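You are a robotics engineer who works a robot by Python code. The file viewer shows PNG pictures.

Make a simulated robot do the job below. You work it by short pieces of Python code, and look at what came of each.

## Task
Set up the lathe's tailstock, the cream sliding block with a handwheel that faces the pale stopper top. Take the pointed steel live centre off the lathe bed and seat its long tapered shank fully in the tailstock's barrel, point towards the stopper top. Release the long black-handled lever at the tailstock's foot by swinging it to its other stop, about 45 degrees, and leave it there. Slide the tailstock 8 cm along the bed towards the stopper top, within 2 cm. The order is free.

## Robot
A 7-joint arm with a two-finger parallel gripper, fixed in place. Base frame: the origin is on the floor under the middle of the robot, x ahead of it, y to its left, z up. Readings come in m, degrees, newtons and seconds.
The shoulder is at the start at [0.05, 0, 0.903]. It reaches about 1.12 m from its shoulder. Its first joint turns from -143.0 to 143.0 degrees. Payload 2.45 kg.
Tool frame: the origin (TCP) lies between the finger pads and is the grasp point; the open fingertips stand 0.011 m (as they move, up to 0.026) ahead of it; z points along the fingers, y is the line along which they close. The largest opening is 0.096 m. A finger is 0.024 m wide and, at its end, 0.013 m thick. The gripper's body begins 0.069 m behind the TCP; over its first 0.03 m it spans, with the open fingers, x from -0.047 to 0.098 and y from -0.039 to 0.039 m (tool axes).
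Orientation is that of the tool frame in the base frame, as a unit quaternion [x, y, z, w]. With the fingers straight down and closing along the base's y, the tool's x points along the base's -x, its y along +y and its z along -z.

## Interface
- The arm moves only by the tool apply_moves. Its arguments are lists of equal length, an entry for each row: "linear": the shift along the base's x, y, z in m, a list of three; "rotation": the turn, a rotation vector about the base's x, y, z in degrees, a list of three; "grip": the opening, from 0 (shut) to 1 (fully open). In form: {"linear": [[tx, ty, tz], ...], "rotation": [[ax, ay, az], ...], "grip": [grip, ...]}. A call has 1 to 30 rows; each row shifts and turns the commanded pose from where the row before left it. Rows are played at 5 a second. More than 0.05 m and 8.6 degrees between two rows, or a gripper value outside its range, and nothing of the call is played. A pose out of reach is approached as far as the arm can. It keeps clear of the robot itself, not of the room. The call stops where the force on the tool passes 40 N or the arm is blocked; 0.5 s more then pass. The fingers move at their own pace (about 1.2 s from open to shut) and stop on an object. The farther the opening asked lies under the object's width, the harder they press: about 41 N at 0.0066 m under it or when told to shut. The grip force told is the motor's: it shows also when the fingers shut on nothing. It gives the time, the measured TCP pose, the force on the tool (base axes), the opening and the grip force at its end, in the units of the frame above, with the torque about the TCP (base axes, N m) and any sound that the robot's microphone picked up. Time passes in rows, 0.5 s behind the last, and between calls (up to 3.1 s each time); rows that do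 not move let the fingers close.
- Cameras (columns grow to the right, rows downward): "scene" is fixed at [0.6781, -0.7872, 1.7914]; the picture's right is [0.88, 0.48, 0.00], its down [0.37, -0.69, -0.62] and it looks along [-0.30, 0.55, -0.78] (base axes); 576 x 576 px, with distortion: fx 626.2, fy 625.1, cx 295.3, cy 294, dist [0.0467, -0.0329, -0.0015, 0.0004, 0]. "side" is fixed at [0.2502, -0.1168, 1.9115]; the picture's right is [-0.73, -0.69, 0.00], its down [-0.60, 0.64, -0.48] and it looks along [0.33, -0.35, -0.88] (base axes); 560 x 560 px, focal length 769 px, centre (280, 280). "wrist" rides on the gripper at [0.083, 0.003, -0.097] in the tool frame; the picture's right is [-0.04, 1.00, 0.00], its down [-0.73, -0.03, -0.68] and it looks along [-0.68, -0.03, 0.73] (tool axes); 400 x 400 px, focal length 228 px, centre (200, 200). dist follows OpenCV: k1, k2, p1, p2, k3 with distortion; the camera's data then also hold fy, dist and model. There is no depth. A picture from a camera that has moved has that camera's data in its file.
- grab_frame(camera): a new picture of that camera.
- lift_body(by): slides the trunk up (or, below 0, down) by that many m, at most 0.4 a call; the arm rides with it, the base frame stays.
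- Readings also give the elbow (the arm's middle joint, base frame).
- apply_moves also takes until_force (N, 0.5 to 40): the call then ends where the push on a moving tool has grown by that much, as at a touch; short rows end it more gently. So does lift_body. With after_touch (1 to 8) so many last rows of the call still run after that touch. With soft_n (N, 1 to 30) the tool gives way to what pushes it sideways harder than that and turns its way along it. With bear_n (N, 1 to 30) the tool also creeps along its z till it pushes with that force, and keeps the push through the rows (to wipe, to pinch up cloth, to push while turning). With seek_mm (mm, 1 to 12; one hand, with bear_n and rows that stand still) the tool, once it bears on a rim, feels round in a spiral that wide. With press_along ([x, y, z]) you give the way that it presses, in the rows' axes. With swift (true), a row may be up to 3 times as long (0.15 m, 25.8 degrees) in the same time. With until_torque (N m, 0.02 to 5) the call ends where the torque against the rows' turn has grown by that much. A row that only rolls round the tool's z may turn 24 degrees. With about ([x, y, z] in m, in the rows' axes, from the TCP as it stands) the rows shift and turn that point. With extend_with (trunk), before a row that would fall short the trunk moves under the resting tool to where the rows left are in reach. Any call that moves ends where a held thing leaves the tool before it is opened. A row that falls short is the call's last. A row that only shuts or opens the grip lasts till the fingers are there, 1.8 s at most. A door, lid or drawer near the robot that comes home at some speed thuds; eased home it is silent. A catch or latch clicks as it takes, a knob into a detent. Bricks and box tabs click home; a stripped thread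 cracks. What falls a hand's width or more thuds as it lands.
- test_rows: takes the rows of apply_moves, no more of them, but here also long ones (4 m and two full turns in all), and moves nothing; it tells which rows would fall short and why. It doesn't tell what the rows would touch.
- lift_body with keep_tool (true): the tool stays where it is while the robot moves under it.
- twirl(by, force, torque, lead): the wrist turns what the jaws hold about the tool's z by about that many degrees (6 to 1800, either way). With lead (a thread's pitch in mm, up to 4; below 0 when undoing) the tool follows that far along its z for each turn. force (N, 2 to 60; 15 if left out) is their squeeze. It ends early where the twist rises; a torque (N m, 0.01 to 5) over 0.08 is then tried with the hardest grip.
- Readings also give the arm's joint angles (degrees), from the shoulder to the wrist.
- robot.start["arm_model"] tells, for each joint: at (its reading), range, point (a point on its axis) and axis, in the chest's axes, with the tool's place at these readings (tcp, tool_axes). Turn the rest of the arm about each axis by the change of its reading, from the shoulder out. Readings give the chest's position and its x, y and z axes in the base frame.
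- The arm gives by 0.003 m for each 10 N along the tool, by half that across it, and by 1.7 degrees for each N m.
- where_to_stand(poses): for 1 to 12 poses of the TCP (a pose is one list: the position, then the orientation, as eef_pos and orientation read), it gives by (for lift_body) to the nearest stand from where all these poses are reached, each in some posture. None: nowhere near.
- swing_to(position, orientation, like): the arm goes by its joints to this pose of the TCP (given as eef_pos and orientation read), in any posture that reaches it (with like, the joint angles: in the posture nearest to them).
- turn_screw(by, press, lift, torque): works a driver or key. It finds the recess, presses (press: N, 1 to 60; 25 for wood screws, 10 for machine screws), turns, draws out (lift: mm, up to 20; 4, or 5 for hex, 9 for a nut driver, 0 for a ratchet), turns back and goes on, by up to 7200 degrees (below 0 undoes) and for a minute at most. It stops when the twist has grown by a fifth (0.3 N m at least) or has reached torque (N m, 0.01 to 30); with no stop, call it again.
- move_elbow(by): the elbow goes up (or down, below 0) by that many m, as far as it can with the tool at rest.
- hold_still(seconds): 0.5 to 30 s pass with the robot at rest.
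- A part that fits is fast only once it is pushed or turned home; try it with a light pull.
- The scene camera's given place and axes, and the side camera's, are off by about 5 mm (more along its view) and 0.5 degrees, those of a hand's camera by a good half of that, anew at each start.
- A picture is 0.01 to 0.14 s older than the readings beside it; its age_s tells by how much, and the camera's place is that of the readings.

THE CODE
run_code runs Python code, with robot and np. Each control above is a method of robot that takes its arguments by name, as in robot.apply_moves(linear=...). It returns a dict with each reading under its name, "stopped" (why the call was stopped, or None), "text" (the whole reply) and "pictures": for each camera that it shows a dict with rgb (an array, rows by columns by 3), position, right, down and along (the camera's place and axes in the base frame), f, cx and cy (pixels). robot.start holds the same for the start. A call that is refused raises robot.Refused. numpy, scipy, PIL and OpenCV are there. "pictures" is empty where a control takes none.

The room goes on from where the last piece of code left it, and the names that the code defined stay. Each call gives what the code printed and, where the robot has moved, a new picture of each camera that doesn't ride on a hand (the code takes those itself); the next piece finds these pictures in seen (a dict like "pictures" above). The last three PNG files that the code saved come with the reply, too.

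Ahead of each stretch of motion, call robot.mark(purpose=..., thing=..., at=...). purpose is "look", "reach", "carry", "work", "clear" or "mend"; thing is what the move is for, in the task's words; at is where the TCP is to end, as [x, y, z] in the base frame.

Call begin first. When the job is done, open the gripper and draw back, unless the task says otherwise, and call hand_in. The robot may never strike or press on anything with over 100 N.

Request:
begin()

```text
The code runs in /workdir/runs/start0.
time: 0.0
eef_pos: [0.1323, -0.3829, 1.2743]
orientation: [0.0, 1.0, 0.0, 0.001]
ft_force: [-0.4, 0.0, -0.8]
wrist_torque: [-0.04, 0.03, 0.03]
width: 0.0959
grip_force: 0.0
joint angles: [77.2, 2.8, 0.4, 14.0, -0.8, 38.6, -77.6]
elbow: [0.0841, -0.159, 1.5014]
trunk travel left (down, up): [-0.563, 0.077]
chest position: [0.0006, -0.0004, 0.9878]
chest axes: [[1.0, 0.0002, 0.0], [-0.0002, 1.0, 0.0], [0.0, 0.0, 1.0]]
at 0 s; pictures: scene, side
```

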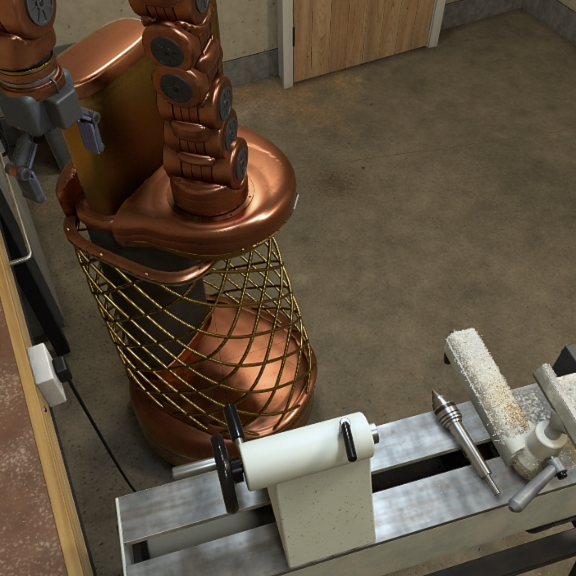

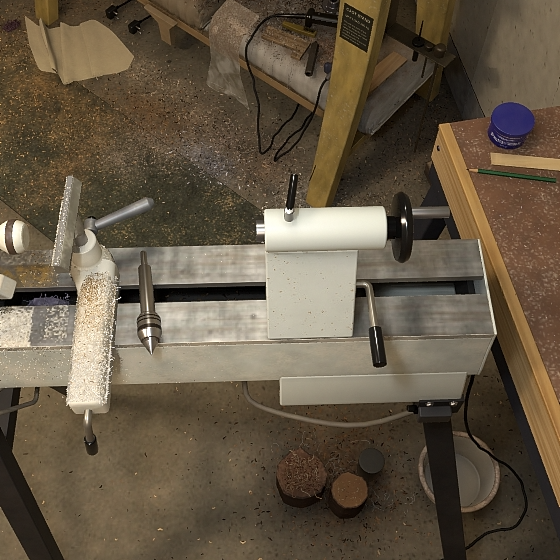

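```python
import numpy as np, cv2, json
from PIL import Image
s=robot.start
print(s.keys())
print(s['text'])
print(s['arm_model'])
for k,p in s['pictures'].items():
    print(k,{a:b for a,b in p.items() if a!='rgb'})
def crop(p,x0,y0,x1,y1,sc,name):
    im=p['rgb'] if isinstance(p,dict) else p
    c=cv2.resize(np.ascontiguousarray(im[y0:y1,x0:x1]).astype(np.uint8),None,fx=sc,fy=sc,interpolation=cv2.INTER_CUBIC)
    Image.fromarray(c).save(name)
P0=s['pictures']
crop(P0['side'],220,150,480,400,4,'a.png')
crop(P0['scene'],160,370,420,576,4,'b.png')
w=robot.grab_frame(camera='wrist')
print(w.keys())
W0=w['pictures']['wrist']
print({a:b for a,b in W0.items() if a!='rgb'})
crop(W0,0,0,400,400,2,'c.png')
```

```text
dict_keys(['stopped', 'text', 'time', 'eef_pos', 'orientation', 'ft_force', 'wrist_torque', 'width', 'grip_force', 'joint angles', 'elbow', 'trunk travel left (down, up)', 'chest position', 'chest axes', 'pictures', 'arm_model'])
time: 0.0
eef_pos: [0.1323, -0.3829, 1.2743]
orientation: [0.0, 1.0, 0.0, 0.001]
ft_force: [-0.4, 0.0, -0.8]
wrist_torque: [-0.04, 0.03, 0.03]
width: 0.0959
grip_force: 0.0
joint angles: [77.2, 2.8, 0.4, 14.0, -0.8, 38.6, -77.6]
elbow: [0.0841, -0.159, 1.5014]
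trunk travel left (down, up): [-0.563, 0.077]
chest position: [0.0006, -0.0004, 0.9878]
chest axes: [[1.0, 0.0002, 0.0], [-0.0002, 1.0, 0.0], [0.0, 0.0, 1.0]]
{'at': [77.17, 2.78, 0.36, 13.96, -0.78, 38.61, -77.6], 'range': [[-141.0, 141.0], [-24.0, 37.0], [-36.0, 36.0], [-17.0, 37.0], [-164.0, 164.0], [-39.0, 39.0], [-172.0, 172.0]], 'point': [[0.05, 0.0, -0.0849], [0.0523, -0.0098, 0.1391], [0.0564, -0.0296, 0.277], [0.0825, -0.1584, 0.5112], [0.0959, -0.2197, 0.5416], [0.1318, -0.3829, 0.4986], [0.1318, -0.3829, 0.4386]], 'axis': [[0.0, 0.0, -1.0], [2.9251, 0.6661, -0.0001], [0.4394, -1.9295, -0.2899], [3.9015, 0.881, 0.0494], [0.193, -0.8792, 0.4355], [2.9302, 0.6434, 0.0003], [0.0001, 0.0001, -1.0]], 'slides': [False, False, False, False, False, False, False], 'tcp': [0.1318, -0.3828, 0.287], 'tool_axes': [[-1.0, 0.0003, -0.0001], [0.0003, 1.0, 0.0001], [0.0001, 0.0001, -1.0]]}
scene {'position': array([ 0.6781, -0.7872,  1.7914]), 'right': array([0.8779, 0.4789, 0.    ]), 'down': array([ 0.3749, -0.6873, -0.6222]), 'along': array([-0.298 ,  0.5462, -0.7829]), 'f': 626.2, 'cx': 295.3, 'cy': 294.0, 'fy': 625.1, 'dist': array([ 0.0467, -0.0329, -0.0015,  0.0004,  0.    ]), 'model': 'radial', 'age_s': 0.066}
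wrist {'position': array([ 0.0491, -0.3783,  1.3723]), 'right': array([0.0395, 0.9992, 0.0013]), 'down': array([ 0.734 , -0.0299,  0.6785]), 'along': array([ 0.678 , -0.0258, -0.7346]), 'f': 227.5, 'cx': 200.0, 'cy': 200.0, 'age_s': 0.09}
side {'position': array([ 0.2502, -0.1168,  1.9115]), 'right': array([-0.7283, -0.6852,  0.    ]), 'down': array([-0.6017,  0.6395, -0.4785]), 'along': array([ 0.3279, -0.3485, -0.8781]), 'f': 769.3, 'cx': 280.0, 'cy': 280.0, 'age_s': 0.09}
dict_keys(['stopped', 'text', 'taken', 'pictures'])
{'position': array([ 0.0491, -0.3783,  1.3723]), 'right': array([0.0395, 0.9992, 0.0013]), 'down': array([ 0.734 , -0.0299,  0.6785]), 'along': array([ 0.678 , -0.0258, -0.7346]), 'f': 227.5, 'cx': 200.0, 'cy': 200.0, 'age_s': 0.09}
at 0 s; pictures: a.png, b.png, c.png
```

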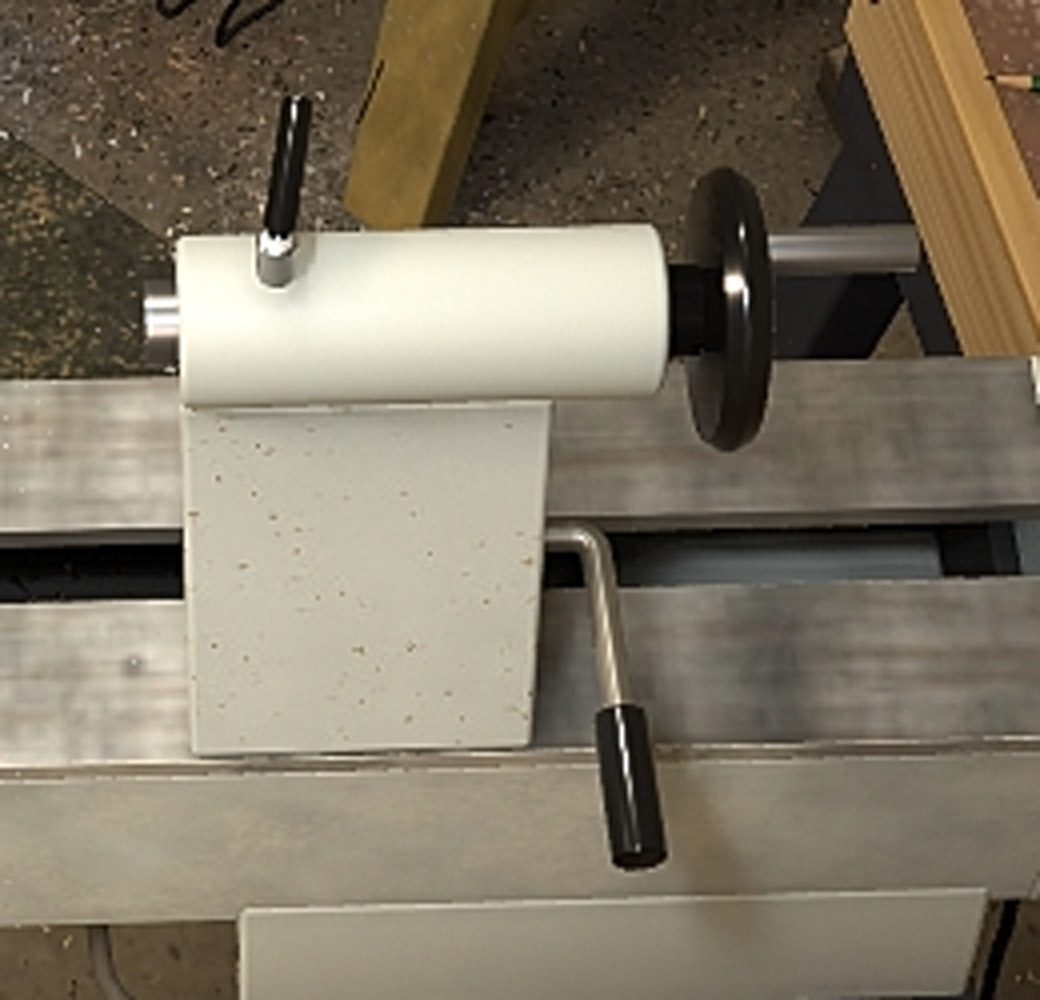

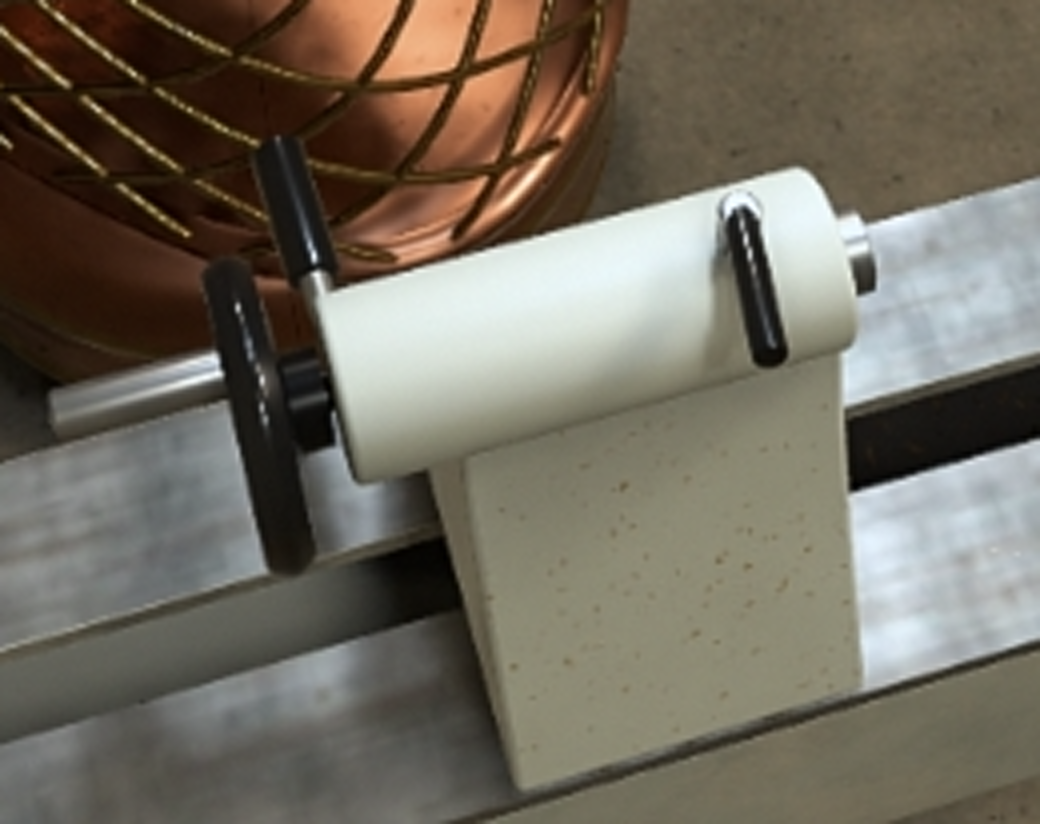

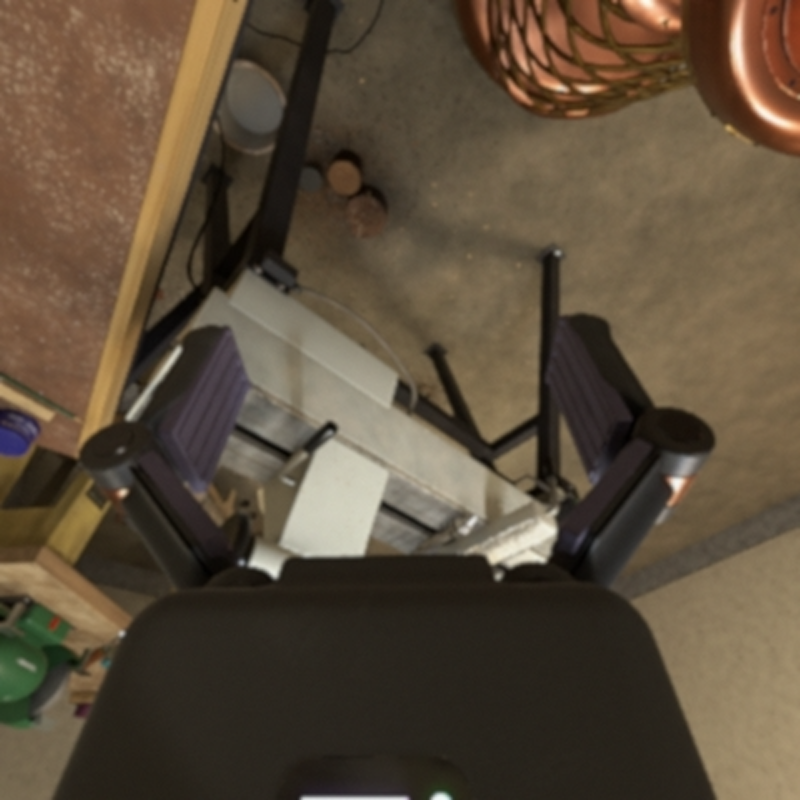

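```python
crop(P0['side'],100,235,200,365,8,'a.png')
crop(P0['scene'],410,375,530,505,8,'b.png')
crop(P0['side'],0,160,280,470,3,'c.png')
```

```text
at 0 s; pictures: a.png, b.png, c.png
```

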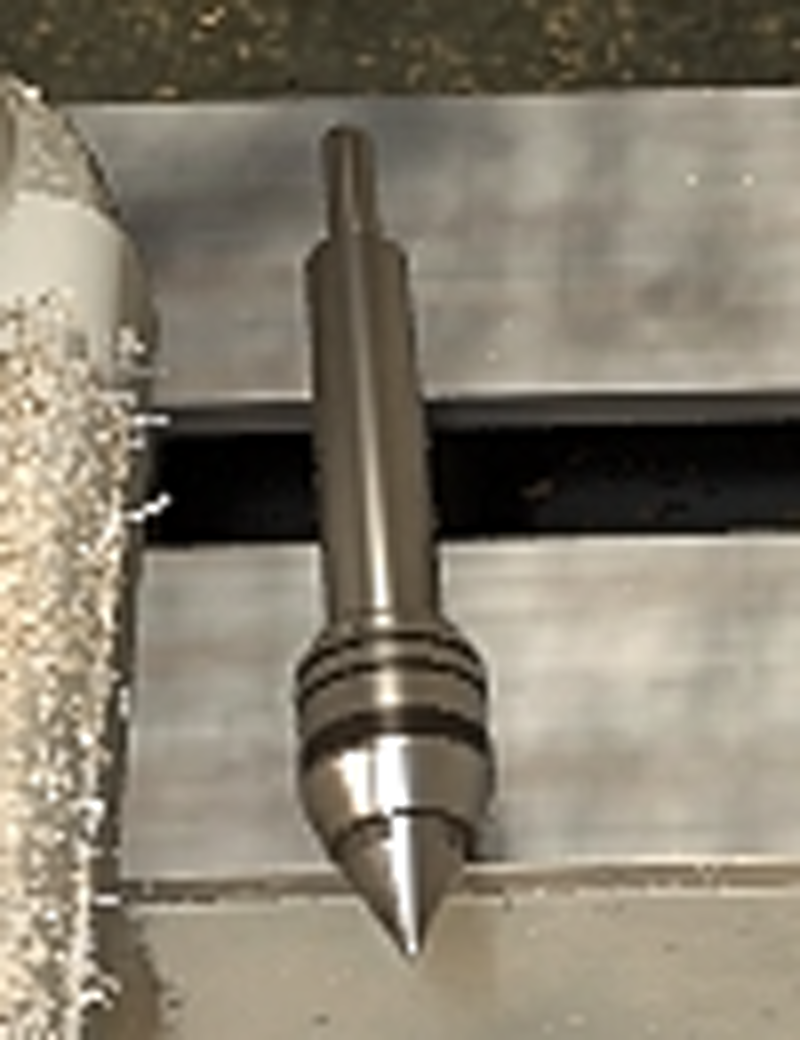

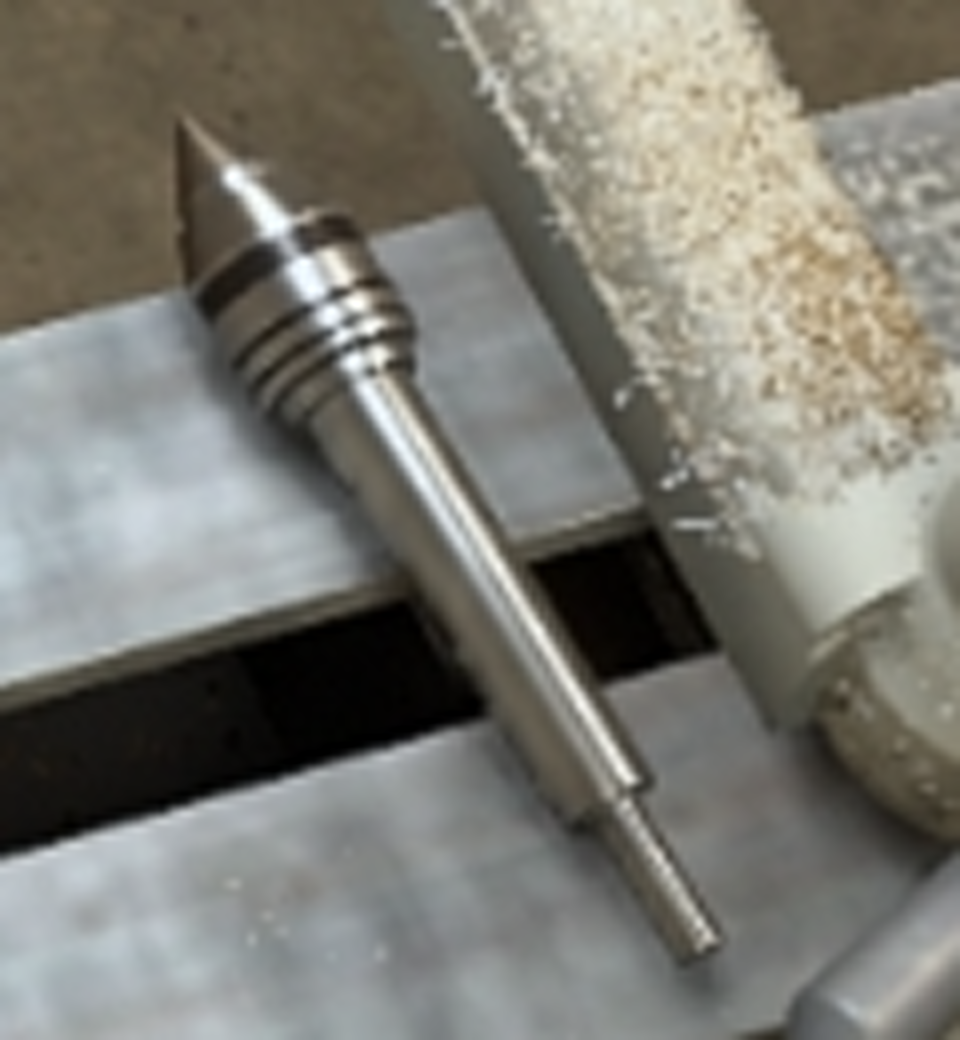

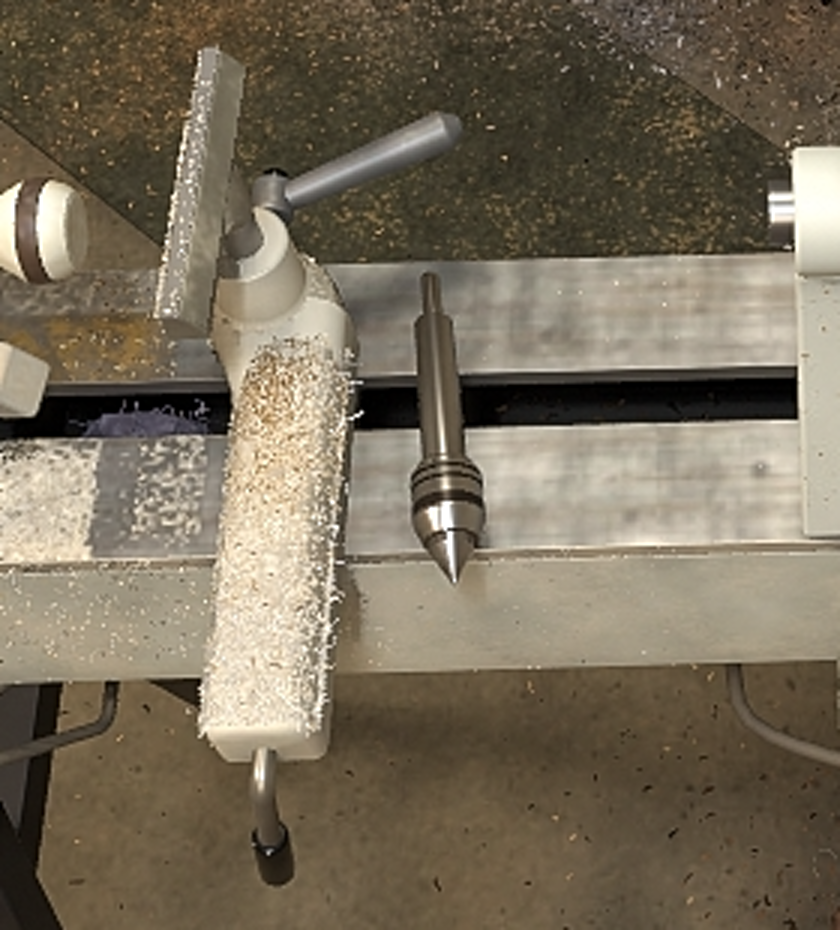

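```python
from scipy.spatial.transform import Rotation as Rot
from scipy.optimize import least_squares
np.set_printoptions(precision=4,suppress=True,linewidth=150)
def camR(p):
    R=np.array([p['right'],p['down'],p['along']],float)
    U,_,Vt=np.linalg.svd(R); return U@Vt
def camK(p):
    return np.array([[p['f'],0,p['cx']],[0,p.get('fy',p['f']),p['cy']],[0,0,1.]]), np.array(p.get('dist',np.zeros(5)),float)
def ray(p,uv):
    K,D=camK(p)
    x=cv2.undistortPoints(np.array([[uv]],float),K,D)[0,0]
    d=camR(p).T@np.array([x[0],x[1],1]); return np.array(p['position'],float),d/np.linalg.norm(d)
def proj(p,X):
    K,D=camK(p); X=np.atleast_2d(X).astype(float)
    Xc=(X-p['position'])@camR(p).T
    uv,_=cv2.projectPoints(Xc,np.zeros(3),np.zeros(3),K,D)
    return uv[:,0,:]
def tri(*obs):
    A=np.zeros((3,3));b=np.zeros(3)
    for p,uv in obs:
        o,d=ray(p,uv);M=np.eye(3)-np.outer(d,d);A+=M;b+=M@o
    X=np.linalg.solve(A,b)
    return X,[proj(p,X)[0]-uv for p,uv in obs]
def onz(p,uv,z):
    o,d=ray(p,uv);return o+d*(z-o[2])/d[2]
S=P0['side'];C=P0['scene']
def px(x0,y0,sc,u,v): return np.array([x0+u/sc,y0+v/sc])
feat={
'tip':(px(100,235,8,413,962),px(410,375,8,182,112)),
'tail':(px(100,235,8,346,140),px(410,375,8,702,955)),
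'lever_end':(px(220,150,4,640,855),px(160,370,4,277,143)),
'lever_handle_start':(px(220,150,4,620,712),px(160,370,4,312,268)),
'quill_lock_end':(px(220,150,4,296,102),px(160,370,4,771,355)),
'quill_lock_top':(px(220,150,4,277,243),px(160,370,4,741,207)),
'barrel_end':(px(220,150,4,145,323),px(160,370,4,868,252)),
'crank_end':(px(220,150,4,919,248),px(160,370,4,52,415)),
}
for k,(a,b) in feat.items(): print(k,*tri((S,a),(C,b)))
crop(S,430,215,520,365,7,'a.png')
crop(C,100,470,220,576,8,'b.png')
crop(C,430,310,576,530,5,'c.png')
```

```text
tip [ 0.6356 -0.2882  0.9935] [array([1.8508, 0.5722]), array([ 1.7259, -0.2697])]
tail [ 0.7656 -0.3878  0.9801] [array([1.7979, 0.6579]), array([ 2.0798, -0.2753])]
lever_end [ 0.406  -0.4676  1.0303] [array([3.1238, 0.3972]), array([ 2.8433, -0.1325])]
lever_handle_start [ 0.4411 -0.5008  1.0306] [array([3.4002, 0.4329]), array([ 3.2819, -0.1883])]
quill_lock_end [ 0.6038 -0.5211  1.1802] [array([2.6563, 0.6294]), array([ 3.0912, -0.321 ])]
quill_lock_top [ 0.5775 -0.4842  1.1738] [array([2.3656, 0.5524]), array([ 2.5669, -0.2701])]
barrel_end [ 0.6075 -0.4579  1.1288] [array([1.6777, 0.4484]), array([ 1.8152, -0.2097])]
crank_end [ 0.4449 -0.6177  1.1625] [array([3.2205, 0.122 ]), array([ 3.6002, -0.1333])]
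at 0 s; pictures: a.png, b.png, c.png
```

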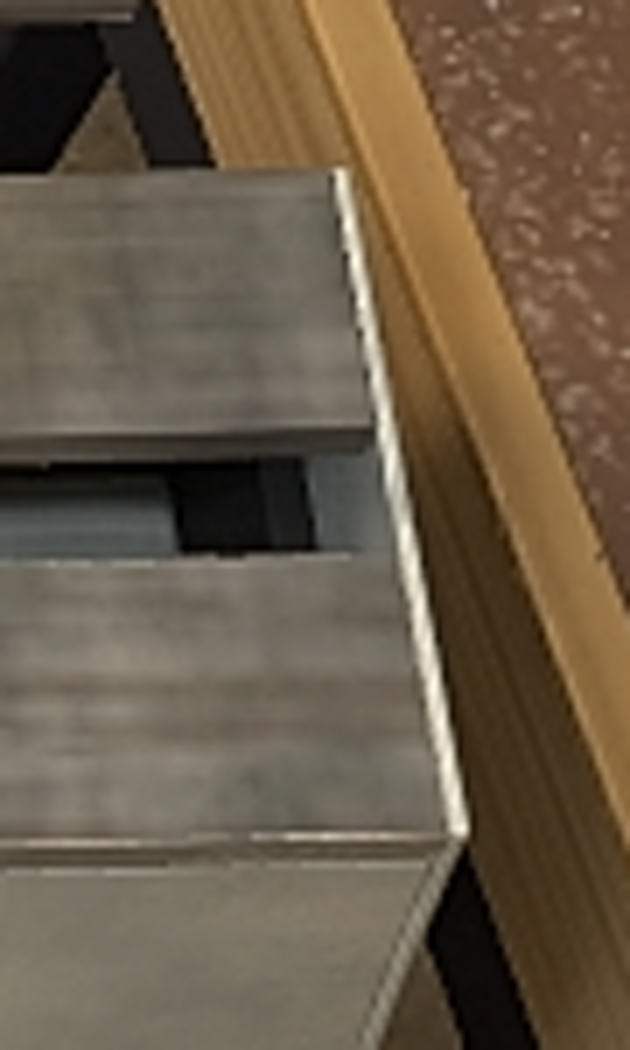

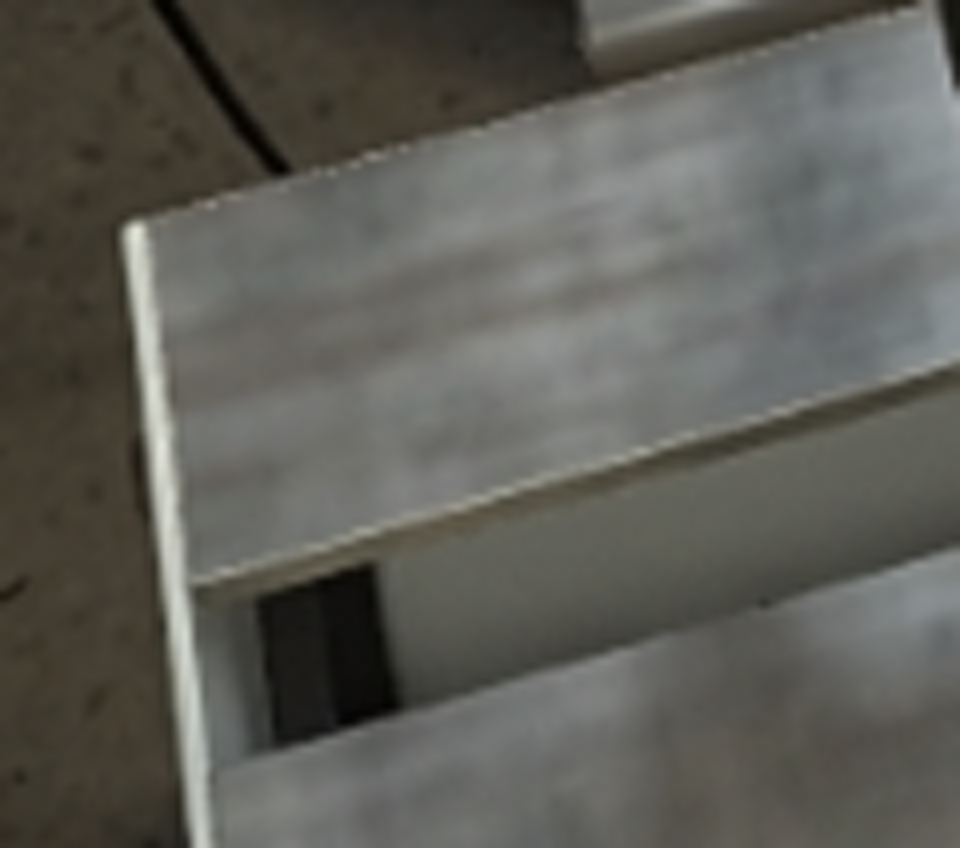

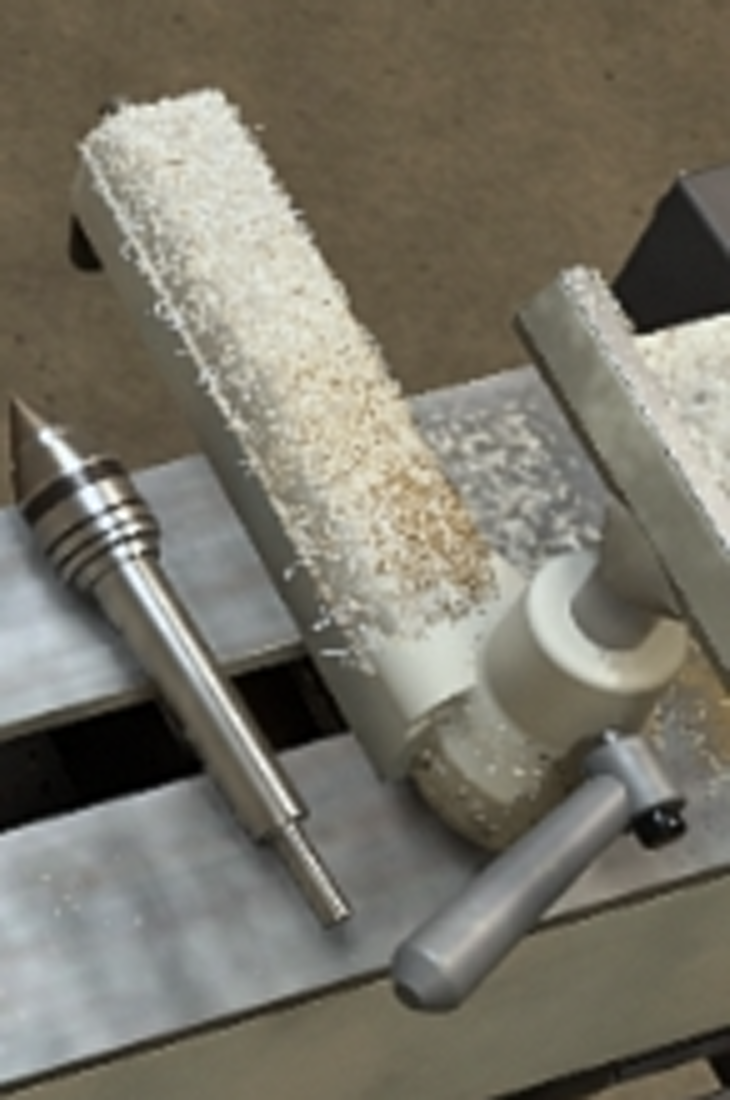

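```python
from scipy.ndimage import map_coordinates, gaussian_filter
def gray(p): return p['rgb'].astype(float)@np.array([.3,.59,.11])
# pixel convention: continuous coords with pixel centres at +0.5
def edge_pts(p,a,b,n=15,r=3,sign=0,sig=0.6):
    g=gaussian_filter(gray(p),sig);a=np.array(a,float);b=np.array(b,float)
    t=(b-a)/np.linalg.norm(b-a);nn=np.array([-t[1],t[0]]);out=[]
    ss=np.arange(-r,r+.01,.1)
    for k in np.linspace(0,1,n):
        c=a+(b-a)*k
        prof=0
        for dt in(-1,0,1):
            q=c+ss[:,None]*nn+dt*t-0.5
            prof=prof+map_coordinates(g,[q[:,1],q[:,0]],order=3,mode='nearest')
        d=np.gradient(prof)
        i=np.argmax(np.abs(d) if sign==0 else d*sign)
        out.append(c+ss[i]*nn)
    return np.array(out)
print(tri((S,px(430,215,7,458,833)),(C,px(100,470,8,133,228))))
print(tri((S,px(430,215,7,394,553)),(C,px(100,470,8,190,580))))
print('rest lever end',tri((S,px(0,160,3,456,124)),(C,px(430,310,5,415,990))))
print('rest lever hub',tri((S,px(0,160,3,272,188)),(C,px(430,310,5,635,785))))
print('rest near end',tri((S,px(0,160,3,166,316)),(C,px(430,310,5,580,272))))
print('banjo corner',tri((S,px(0,160,3,326,728)),(C,px(430,310,5,85,145))))
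zb=0.975
for nm,p,a,b in [('S far',S,(120,248),(260,244.5)),('S far2',S,(415,241),(475,239.5)),('S slot near',S,(162,302.5),(262,300.5)),('S slot near2',S,(380,296.5),(470,294)),
  ('C near',C,(122,497),(205,474)),('C near2',C,(382,424),(430,412)),('C slotfar',C,(150,560),(270,525)),('C slotfar2',C,(376,491),(465,466))]:
    e=edge_pts(p,a,b,r=4)
    X=np.array([onz(p,q,zb) for q in e])
    k=np.polyfit(X[:,0],X[:,1],1)
    print(nm,np.degrees(np.arctan(k[0])),X[0],X[-1],np.std(X[:,1]-np.polyval(k,X[:,0])))
```

```text
(array([ 0.3303, -0.6297,  0.9743]), [array([3.9643, 0.0884]), array([ 4.0419, -0.125 ])])
(array([ 0.3745, -0.6698,  0.9758]), [array([3.9781, 0.0663]), array([ 4.3578, -0.2237])])
rest lever end (array([ 0.7786, -0.4294,  1.0496]), [array([1.6375, 0.6407]), array([ 2.0434, -0.262 ])])
rest lever hub (array([ 0.8126, -0.3513,  1.0475]), [array([2.5081, 1.0692]), array([ 3.0021, -0.4797])])
rest near end (array([ 0.7531, -0.2642,  1.117 ]), [array([1.3849, 0.5904]), array([ 1.4415, -0.3109])])
banjo corner (array([ 0.6229, -0.2062,  1.0071]), [array([0.6695, 0.2143]), array([ 0.5737, -0.1048])])
S far 44.969631893644525 [ 0.8006 -0.3706  0.975 ] [ 0.6605 -0.5113  0.975 ] 0.0004552277428375113
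S far2 41.66714524348759 [ 0.504  -0.6675  0.975 ] [ 0.4388 -0.7226  0.975 ] 0.002438489831453429
S slot near 45.003232257093195 [ 0.6931 -0.3526  0.975 ] [ 0.5966 -0.449   0.975 ] 0.00033400603711820155
S slot near2 45.09800327756748 [ 0.482  -0.5632  0.975 ] [ 0.3949 -0.6512  0.975 ] 0.0021078805864180664
C near 44.817538482167755 [ 0.33   -0.6268  0.975 ] [ 0.4083 -0.5485  0.975 ] 0.00024236763603452255
C near2 44.862053235695996 [ 0.5902 -0.3676  0.975 ] [ 0.6424 -0.3158  0.975 ] 0.00017895816674115818
C slotfar 44.91462243472913 [ 0.4105 -0.6731  0.975 ] [ 0.5192 -0.5649  0.975 ] 0.00015015288520744784
C slotfar2 44.94585864463306 [ 0.6227 -0.4614  0.975 ] [ 0.7137 -0.3706  0.975 ] 0.00014671907748032656
at 0 s; pictures: none, as the robot has not moved
```

```python
th=np.radians(45.0)
U=np.array([np.cos(th),np.sin(th),0]);V=np.array([-np.sin(th),np.cos(th),0]);Z=np.array([0,0,1.])
L=np.array([U,V,Z])
def toL(X): return np.asarray(X)@L.T
def toB(X): return np.asarray(X)@L
def toolR(xl,zl):
    z=toB(zl);z=z/np.linalg.norm(z);x=toB(xl);x=x-z*(x@z);x/=np.linalg.norm(x)
    return Rot.from_matrix(np.array([x,np.cross(z,x),z]).T)
for k,(a,b) in feat.items(): print(k,toL(tri((S,a),(C,b))[0]))
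def onL(p,uv,ax,val):
    o,d=ray(p,uv);o=toL(o);d=toL(d);return o+d*(val-o[ax])/d[ax]
print('shaft',onL(S,px(220,150,4,560,536),1,-0.7534))
print('stopper',onL(S,px(0,160,3,78,232),1,-0.7534))
def pose(pl,R): return list(toB(pl))+list(R.as_quat())
cands={
'grasp':pose([.252,-.70,.99],toolR([-.13,1,.09],[-.012,.09,-1])),
'pre':pose([.252,-.70,1.13],toolR([-.13,1,.09],[-.012,.09,-1])),
'ins0':pose([.24,-.753,1.129],toolR([1,0,0],[0,0,-1])),
'ins1':pose([.125,-.753,1.129],toolR([1,0,0],[0,0,-1])),
'insup':pose([.125,-.753,1.23],toolR([1,0,0],[0,0,-1])),
'lev0_v':pose([-.043,-.64,1.03],toolR([0,1,0],[0,0,-1])),
'lev0_45':pose([-.043,-.64,1.03],toolR([0,1,0],[0,-1,-1])),
'lev0_30':pose([-.043,-.64,1.03],toolR([0,1,0],[0,-.577,-1])),
'lev0_60':pose([-.043,-.64,1.03],toolR([0,1,0],[0,-1.73,-1])),
'lev1_v':pose([-.043,-.674,1.11],toolR([0,1,0],[0,0,-1])),
'sl0':pose([.02,-.753,1.129],toolR([1,0,0],[0,0,-1])),
'sl0b':pose([.02,-.753,1.129],toolR([-1,0,0],[0,0,-1])),
'sl0up':pose([.02,-.753,1.25],toolR([1,0,0],[0,0,-1])),
}
p0=np.array(s['eef_pos']);R0=Rot.from_quat(s['orientation'])
for k,q in cands.items():
    print('==',k,robot.where_to_stand(poses=[[float(x) for x in q]])['text'])
    r=robot.test_rows(linear=[(np.array(q[:3])-p0).tolist()],rotation=[np.degrees((Rot.from_quat(q[3:])*R0.inv()).as_rotvec()).tolist()],grip=[1])
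    print(r['text'])
crop(C,0,40,130,220,6,'a.png')
```

```text
tip [ 0.2456 -0.6532  0.9935]
tail [ 0.2672 -0.8156  0.9801]
lever_end [-0.0436 -0.6177  1.0303]
lever_handle_start [-0.0422 -0.666   1.0306]
quill_lock_end [ 0.0585 -0.7954  1.1802]
quill_lock_top [ 0.066  -0.7507  1.1738]
barrel_end [ 0.1058 -0.7533  1.1288]
crank_end [-0.1222 -0.7514  1.1625]
shaft [-0.0299 -0.7534  0.9872]
stopper [ 0.3831 -0.7534  1.1283]
== grasp by: None
would fall short: row 1 (row 1: joint 6 at its end (1 is at the shoulder); short by 0.021 m and 1.0 degrees; the last pose is in reach with the trunk moved by 0.05 m; with extend_with the robot looks for a place from which the rows are in reach)
== pre by: None
would fall short: row 1 (row 1: joint 6 at its end (1 is at the shoulder); short by 0.188 m and 12.0 degrees; no clear posture reaches the last pose from here; it does with the tool turned by [-9.0, -12.0, 0.0] degrees about the base axes; with extend_with the robot looks for a place from which the rows are in reach)
== ins0 by: None
would fall short: row 1 (row 1: joint 6 at its end (1 is at the shoulder); short by 0.198 m and 45.0 degrees; no clear posture reaches the last pose from here; it does with the tool turned by [0.0, -30.0, 0.0] degrees about the base axes; with extend_with the robot looks for a place from which the rows are in reach)
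== ins1 by: None
would fall short: row 1 (row 1: joint 6 at its end (1 is at the shoulder); short by 0.166 m and 43.0 degrees; no clear posture reaches the last pose from here; it does with the tool turned by [-11.0, -11.0, 0.0] degrees about the base axes; with extend_with the robot looks for a place from which the rows are in reach)
== insup by: None
would fall short: row 1 (row 1: joint 6 at its end (1 is at the shoulder); short by 0.35 m and 96.0 degrees; no clear posture reaches the last pose from here; it does with the tool turned by [-21.0, -21.0, 0.0] degrees about the base axes; with extend_with the robot looks for a place from which the rows are in reach)
== lev0_v by: 0.0
every row is in reach
== lev0_45 by: 0.0
every row is in reach
== lev0_30 by: 0.0
every row is in reach
== lev0_60 by: 0.0
every row is in reach
== lev1_v by: 0.0
every row is in reach
== sl0 by: None
would fall short: row 1 (row 1: joint 6 at its end (1 is at the shoulder); short by 0.16 m and 47.0 degrees; no clear posture reaches the last pose from here; it does with the tool turned by [-11.0, -11.0, 0.0] degrees about the base axes; with extend_with the robot looks for a place from which the rows are in reach)
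== sl0b by: None
would fall short: row 1 (row 1: joint 6 at its end (1 is at the shoulder); short by 0.16 m and 16.0 degrees; no clear posture reaches the last pose from here; it does with the tool turned by [-11.0, -11.0, 0.0] degrees about the base axes; with extend_with the robot looks for a place from which the rows are in reach)
== sl0up by: None
would fall short: row 1 (row 1: joint 6 at its end (1 is at the shoulder); short by 0.358 m and 111.0 degrees; no clear posture reaches the last pose from here; it does with the tool turned by [-21.0, -21.0, 0.0] degrees about the base axes; with extend_with the robot looks for a place from which the rows are in reach)
at 0 s; pictures: scene, side, a.png
```

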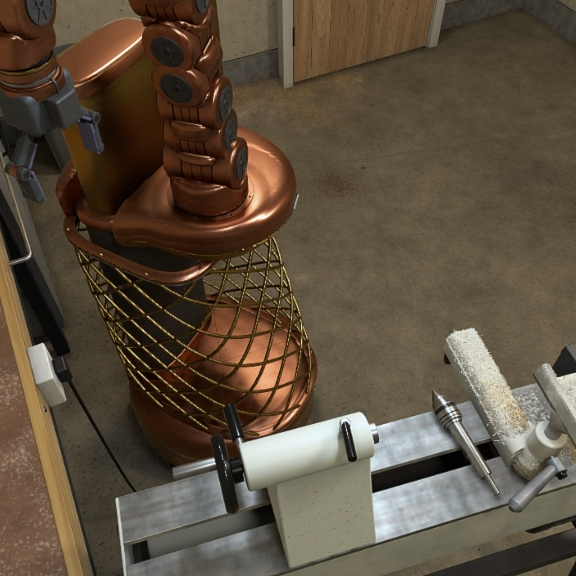

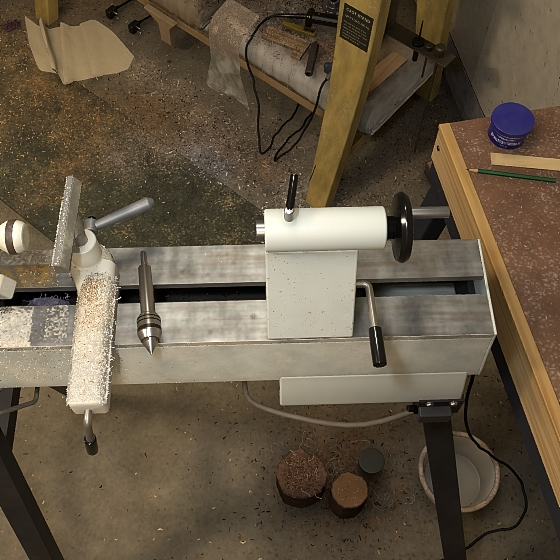

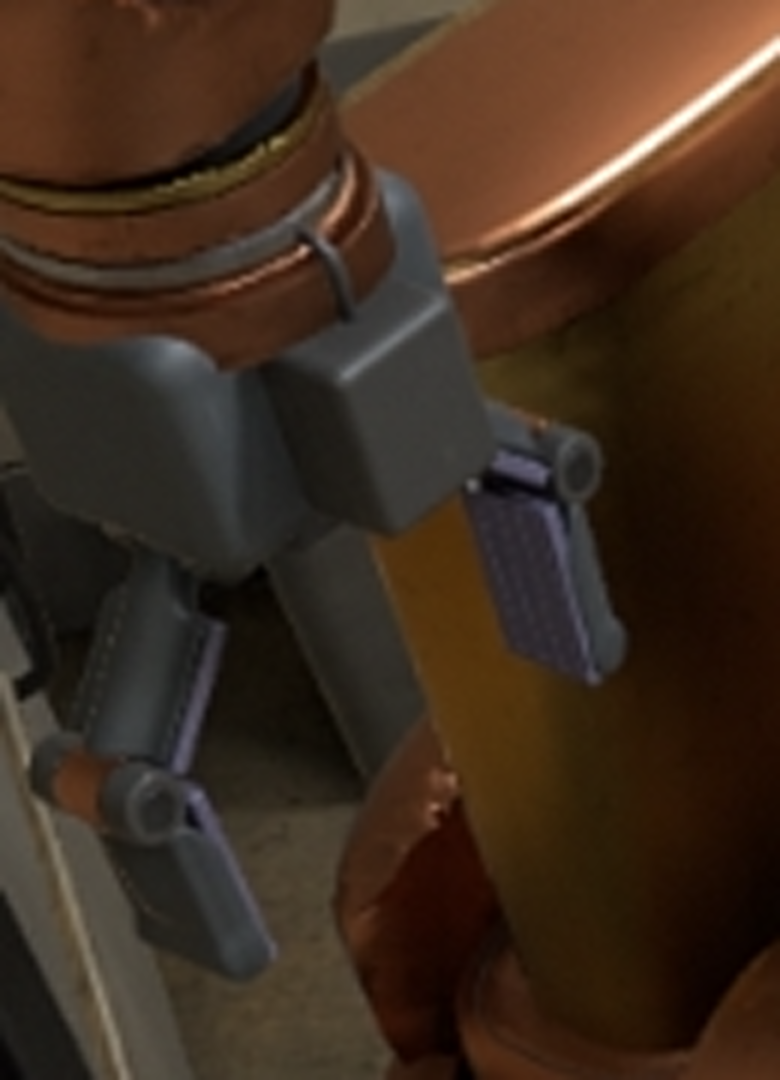

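```python
am=s['arm_model'];q0=np.array(am['at']);rng=np.array(am['range']);PT=np.array(am['point']);AX=np.array(am['axis'])
chest0=np.array(s['chest position'])
def fk(q,dz=0):
    R=np.eye(3);t=np.zeros(3);pts=[]
    for i in range(7):
        pts.append(R@PT[i]+t)
        Ri=Rot.from_rotvec(AX[i]*np.radians(q[i]-q0[i])).as_matrix()
        t=t+R@(PT[i]-Ri@PT[i]);R=R@Ri
    off=chest0+[0,0,dz]
    return R@np.array(am['tcp'])+t+off,R@np.array(am['tool_axes']).T,np.array(pts)+off
def ik(p,R,dz=0,qi=None):
    qi=q0 if qi is None else qi
    mid=rng.mean(1);half=(rng[:,1]-rng[:,0])/2
    def f(q):
        a,b,_=fk(q,dz)
        return np.r_[(a-p)*1000,np.degrees((Rot.from_matrix(b)*R.inv()).as_rotvec())*5,((q-mid)/half)**4*.5,q[2]*.005]
    r=least_squares(f,np.clip(qi,rng[:,0]+.1,rng[:,1]-.1),bounds=(rng[:,0],rng[:,1]))
    return r.x,np.linalg.norm(r.fun[:6])
def insR(beta,phi):
    b,f=np.radians([beta,phi]);n=np.array([0,-np.sin(f),-np.cos(f)]);a=np.array([1.,0,0])
    return toolR(a*np.cos(b)+n*np.sin(b),n*np.cos(b)-a*np.sin(b))
def leanR(lean,yaw=0):
    l,y=np.radians([lean,yaw]);h=np.array([-np.sin(y),np.cos(y),0])
    return toolR(h*np.cos(l)-Z*np.sin(l),-Z*np.cos(l)-h*np.sin(l))
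for dz in(0,.06):
  print('dz',dz)
  for lean in(0,5,10,15):
    for z in(.99,1.05,1.1):
        q,e=ik(toB([.252,-.70,z]),leanR(lean,7.5),dz,np.array([30,15,0,10,0,25,0.]));print('grasp',lean,z,q.round(1),round(e,1))
  for beta in(5,15):
    for phi in(30,40,50):
      for u in(.24,.125):
        q,e=ik(toB([u,-.753,1.129]),insR(beta,phi),dz,np.array([30,15,0,10,0,25,100.]));print('ins',beta,phi,u,q.round(1),round(e,1))
```

```text
dz 0
grasp 0 0.99 [26.8 22.9  0.1 -2.9 -0.  39.  10.5] 48.8
grasp 0 1.05 [26.8 20.6  0.1 -1.6 -0.1 39.  10.5] 57.6
grasp 0 1.1 [26.8 18.8  0.1 -0.6 -0.1 39.  10.5] 68.6
grasp 5 0.99 [26.6 23.3 -0.1 -3.8 -1.  38.8 10.5] 34.0
grasp 5 1.05 [26.6 21.  -0.1 -2.6 -1.  39.  10.5] 41.9
grasp 5 1.1 [26.5 19.2 -0.1 -1.6 -1.  39.  10.5] 52.4
grasp 10 0.99 [26.4 23.3 -0.2 -3.8 -2.  37.7 10.6] 19.4
grasp 10 1.05 [26.4 21.5 -0.3 -3.7 -2.  39.  10.5] 26.8
grasp 10 1.1 [26.3 19.6 -0.2 -2.6 -2.  39.  10.4] 36.7
grasp 15 0.99 [26.1 23.4 -0.4 -3.8 -3.  36.6 10.8] 4.9
grasp 15 1.05 [26.2 21.6 -0.4 -3.8 -3.  38.  10.5] 12.3
grasp 15 1.1 [26.2 20.1 -0.5 -3.7 -3.  39.  10.3] 21.6
ins 5 30 0.24 [ 26.   20.1  -2.3  -3.5 -14.2  34.7 107.3] 29.0
ins 5 30 0.125 [35.7 19.8 -1.6 -3.7 -9.9 35.3 98.6] 5.3
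ins 5 40 0.24 [ 25.   20.4  -2.8  -3.4 -18.3  32.2 109.4] 2.9
ins 5 40 0.125 [ 28.7  16.    2.    5.1 -16.2  24.5 103.4] 0.0
ins 5 50 0.24 [  3.   17.5   9.8   3.  -35.3  22.7 112.9] 0.0
ins 5 50 0.125 [ 25.9  14.7   2.7   9.4 -24.8  17.2 113. ] 0.0
ins 15 30 0.24 [ 23.9  20.3  -3.8  -3.1 -24.3  35.  109.6] 41.6
ins 15 30 0.125 [ 33.3  20.   -3.4  -3.3 -20.9  35.4 101.4] 13.3
ins 15 40 0.24 [ 22.8  20.7  -4.3  -2.9 -28.8  32.7 113.5] 17.4
ins 15 40 0.125 [ 23.   17.4   2.1   3.1 -28.8  27.1 108.9] 0.0
ins 15 50 0.24 [ 10.8  20.    1.9  -0.  -38.9  27.4 119.2] 0.0
ins 15 50 0.125 [  0.9  16.   15.4   4.7 -49.2  21.3 112.9] 0.0
dz 0.06
grasp 0 0.99 [26.8 25.   0.1 -3.8 -0.  38.3 10.5] 45.4
grasp 0 1.05 [26.8 22.9  0.1 -2.9 -0.  39.  10.5] 48.8
grasp 0 1.1 [26.8 21.   0.1 -1.8 -0.1 39.  10.5] 55.8
grasp 5 0.99 [26.6 25.  -0.1 -3.8 -1.  37.2 10.6] 30.9
grasp 5 1.05 [26.6 23.3 -0.1 -3.8 -1.  38.8 10.5] 34.0
grasp 5 1.1 [26.6 21.4 -0.1 -2.8 -1.  39.  10.5] 40.2
grasp 10 0.99 [26.3 25.1 -0.2 -3.8 -2.  36.  10.8] 16.4
grasp 10 1.05 [26.4 23.3 -0.2 -3.8 -2.  37.7 10.6] 19.4
grasp 10 1.1 [26.4 21.9 -0.3 -3.8 -2.  38.9 10.5] 25.3
grasp 15 0.99 [26.  25.2 -0.4 -3.8 -3.  34.9 11. ] 2.1
grasp 15 1.05 [26.1 23.4 -0.4 -3.8 -3.  36.6 10.8] 4.9
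grasp 15 1.1 [26.1 21.9 -0.4 -3.8 -3.  37.8 10.6] 10.7
ins 5 30 0.24 [ 25.7  21.8  -2.2  -3.5 -14.6  33.5 108.4] 17.7
ins 5 30 0.125 [ 32.8  19.3   0.1   1.1 -11.   29.8 100.6] 0.0
ins 5 40 0.24 [ 17.2  19.9   2.    1.2 -22.   26.6 112.4] 0.0
ins 5 40 0.125 [ 27.4  16.9   2.9   7.  -18.2  21.  106.4] 0.0
ins 5 50 0.24 [ -4.3  18.9  15.    2.9 -38.3  20.6 112.9] 0.0
ins 5 50 0.125 [ 20.5  16.1   6.2  10.6 -32.8  14.4 118.6] 0.0
ins 15 30 0.24 [ 23.5  22.   -3.6  -3.1 -24.7  33.9 111.5] 31.1
ins 15 30 0.125 [ 32.9  21.7  -3.2  -3.3 -21.3  34.2 103.1] 2.1
ins 15 40 0.24 [ 22.3  22.4  -4.1  -2.9 -29.6  31.5 116. ] 7.8
ins 15 40 0.125 [ 17.2  18.2   6.    5.  -33.5  23.8 112.6] 0.0
ins 15 50 0.24 [ -0.1  21.6   9.1  -0.2 -42.8  25.2 118.8] 0.0
ins 15 50 0.125 [ -3.8  17.4  19.    4.9 -51.9  19.2 115.6] 0.0
at 0 s; pictures: none, as the robot has not moved
```

```python
def fk(q,dz=0):
    q=np.radians(q);pts=[]
    p=chest0+[0.05,0,dz-0.0005];R=Rot.from_rotvec([0,0,-q[0]]).as_matrix()
    def Ry(a): c,s_=np.cos(a),np.sin(a);return np.array([[c,0,s_],[0,1,0],[-s_,0,c]])
    def Rx(a): c,s_=np.cos(a),np.sin(a);return np.array([[1,0,0],[0,c,-s_],[0,s_,c]])
    def Rz(a): c,s_=np.cos(a),np.sin(a);return np.array([[c,-s_,0],[s_,c,0],[0,0,1]])
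    seq=[(Ry(q[1]),.07)]*3+[(Rx(q[2]),.07)]*2+[(Ry(q[3]),.07)]*4+[(Rz(q[4]),.06)]+[(Ry(q[5]),.07)]*2+[(Ry(q[5]),.06),(Rz(q[6]),.1516)]
    for M,l in seq:
        pts.append(p);R=R@M;p=p+R[:,2]*l
    return p,R@Rz(J7OFF),np.array(pts)
J7OFF=0
a,b,c=fk(q0);print(a,b,c-chest0)
J7OFF=Rot.from_matrix(b.T@np.array(am['tool_axes']).T).as_rotvec()[2];print(np.degrees(J7OFF))
for dz in(0,.06):
  print('dz',dz)
  for lean in(0,5,10,15):
    for z in(.99,1.05,1.1):
        q,e=ik(toB([.252,-.70,z]),leanR(lean,7.5),dz,np.array([30,15,0,10,0,25,0.]));print('grasp',lean,z,q.round(1),round(e,1))
  for beta in(5,15):
    for phi in(30,40,50):
      for u in(.24,.125):
        q,e=ik(toB([u,-.753,1.129]),insR(beta,phi),dz,np.array([30,15,0,10,0,25,100.]));print('ins',beta,phi,u,q.round(1),round(e,1))
```

```text
[ 0.1323 -0.3831  1.2755] [[-1.      0.0002  0.0001]
 [ 0.0002  1.      0.0003]
 [-0.0001  0.0003 -1.    ]] [[ 0.05    0.     -0.0005]
 [ 0.0508 -0.0033  0.0694]
 [ 0.0523 -0.0099  0.1391]
 [ 0.0545 -0.0198  0.2083]
 [ 0.0563 -0.0298  0.2776]
 [ 0.0577 -0.0399  0.3469]
 [ 0.0628 -0.066   0.4116]
 [ 0.0712 -0.1065  0.4681]
 [ 0.0825 -0.1591  0.5128]
 [ 0.0961 -0.2207  0.5433]
 [ 0.1076 -0.2734  0.5695]
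 [ 0.1223 -0.3401  0.554 ]
 [ 0.1317 -0.3828  0.4993]
 [ 0.1317 -0.3828  0.4393]]
0.0030413800524150794
dz 0
grasp 0 0.99 [26.9 22.2  0.   2.4 -0.  34.6 10.6] 0.0
grasp 0 1.05 [26.9 22.8  0.  -1.6 -0.  39.  10.6] 6.0
grasp 0 1.1 [26.9 21.1 -0.  -0.9  0.  39.  10.6] 23.0
grasp 5 0.99 [26.4 19.7  0.1  6.6 -1.  29.8 10.9] 0.0
grasp 5 1.05 [26.4 20.3  0.1  2.7 -1.  34.5 10.7] 0.0
grasp 5 1.1 [26.5 21.5 -0.  -1.8 -1.1 39.  10.5] 5.0
grasp 10 0.99 [26.  17.8  0.   9.8 -2.1 25.8 11.7] 0.0
grasp 10 1.05 [25.9 17.8  0.1  6.9 -2.1 29.8 11.3] 0.0
grasp 10 1.1 [25.8 18.7  0.1  2.9 -2.2 34.1 10.8] 0.0
grasp 15 0.99 [25.7 16.3 -0.  12.6 -3.3 22.  12.8] 0.0
grasp 15 1.05 [25.6 16.   0.  10.1 -3.2 25.7 12.2] 0.0
grasp 15 1.1 [25.4 16.3  0.1  7.1 -3.2 29.3 11.6] 0.0
ins 5 30 0.24 [ 20.2  16.2   1.7   7.6 -18.3  25.  113.7] 0.0
ins 5 30 0.125 [ 35.   13.6  -0.9  11.4 -10.2  21.8 104.8] 0.0
ins 5 40 0.24 [ 30.7  13.3  -6.3  12.9 -13.9  17.9 122.1] 0.0
ins 5 40 0.125 [ 41.3  11.1  -6.3  16.1  -5.1  14.7 108.5] 0.0
ins 5 50 0.24 [ 42.8  11.  -17.1  15.8  -2.7  12.2 127.5] 0.0
ins 5 50 0.125 [ 47.9   9.1 -13.6  19.4   7.7   8.3 107.6] 0.0
ins 15 30 0.24 [ 12.6  18.2   3.7   4.8 -30.6  28.4 116.6] 0.0
ins 15 30 0.125 [ 29.6  14.6  -0.4  10.3 -23.2  23.8 113.1] 0.0
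ins 15 40 0.24 [ 22.4  15.   -3.4  11.1 -29.9  21.6 130.7] 0.0
ins 15 40 0.125 [ 41.5  12.   -9.7  14.6 -14.6  17.4 121.1] 0.0
ins 15 50 0.24 [ 41.2  12.7 -18.1  13.3 -16.6  17.  140.4] 0.0
ins 15 50 0.125 [ 50.5   9.7 -18.8  17.3  -4.4  11.7 126.9] 0.0
dz 0.06
grasp 0 0.99 [26.9 22.1  0.   5.6 -0.  30.5 10.6] 0.0
grasp 0 1.05 [26.9 22.2  0.   2.4 -0.  34.6 10.6] 0.0
grasp 0 1.1 [26.9 23.2  0.  -1.7 -0.  39.  10.6] 2.9
grasp 5 0.99 [26.5 20.1  0.   9.  -1.  26.3 11.1] 0.0
grasp 5 1.05 [26.4 19.7  0.1  6.6 -1.  29.8 10.9] 0.0
grasp 5 1.1 [26.4 20.1  0.1  3.5 -1.  33.6 10.7] 0.0
grasp 10 0.99 [26.1 18.5  0.  11.8 -2.1 22.4 12. ] 0.0
grasp 10 1.05 [26.  17.8  0.   9.8 -2.1 25.8 11.7] 0.0
grasp 10 1.1 [25.9 17.8  0.1  7.4 -2.1 29.  11.3] 0.0
grasp 15 0.99 [25.7 17.2 -0.  14.3 -3.6 18.8 13.4] 0.0
grasp 15 1.05 [25.7 16.3 -0.  12.6 -3.3 22.  12.8] 0.0
grasp 15 1.1 [25.6 16.   0.  10.5 -3.2 25.  12.3] 0.0
ins 5 30 0.24 [ 23.7  15.9  -0.4  11.1 -16.9  20.9 117.8] 0.0
ins 5 30 0.125 [ 37.4  13.6  -2.7  14.3  -8.5  17.9 106.9] 0.0
ins 5 40 0.24 [ 36.7  13.5 -11.4  14.9  -7.9  14.7 124.7] 0.0
ins 5 40 0.125 [ 44.3  11.5  -9.5  18.2  -0.3  11.3 109.1] 0.0
ins 5 50 0.24 [ 44.6  11.5 -20.4  17.4  -1.1   9.4 131.8] 0.0
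ins 5 50 0.125 [ 48.9   9.8 -16.4  21.2  14.6   5.2 105.7] 0.0
ins 15 30 0.24 [ 12.8  17.5   4.    8.7 -32.4  24.4 123.2] 0.0
ins 15 30 0.125 [ 33.9  14.6  -3.5  13.2 -20.6  20.2 117.6] 0.0
ins 15 40 0.24 [ 33.4  15.1 -11.5  12.8 -21.   18.9 135.6] 0.0
ins 15 40 0.125 [ 46.3  12.3 -14.5  16.4  -9.2  14.3 124.1] 0.0
ins 15 50 0.24 [ 43.4  13.2 -21.3  14.8 -16.5  14.6 146.8] 0.0
ins 15 50 0.125 [ 51.6  10.4 -21.9  18.9  -3.7   9.  132.3] 0.0
at 0 s; pictures: none, as the robot has not moved
```

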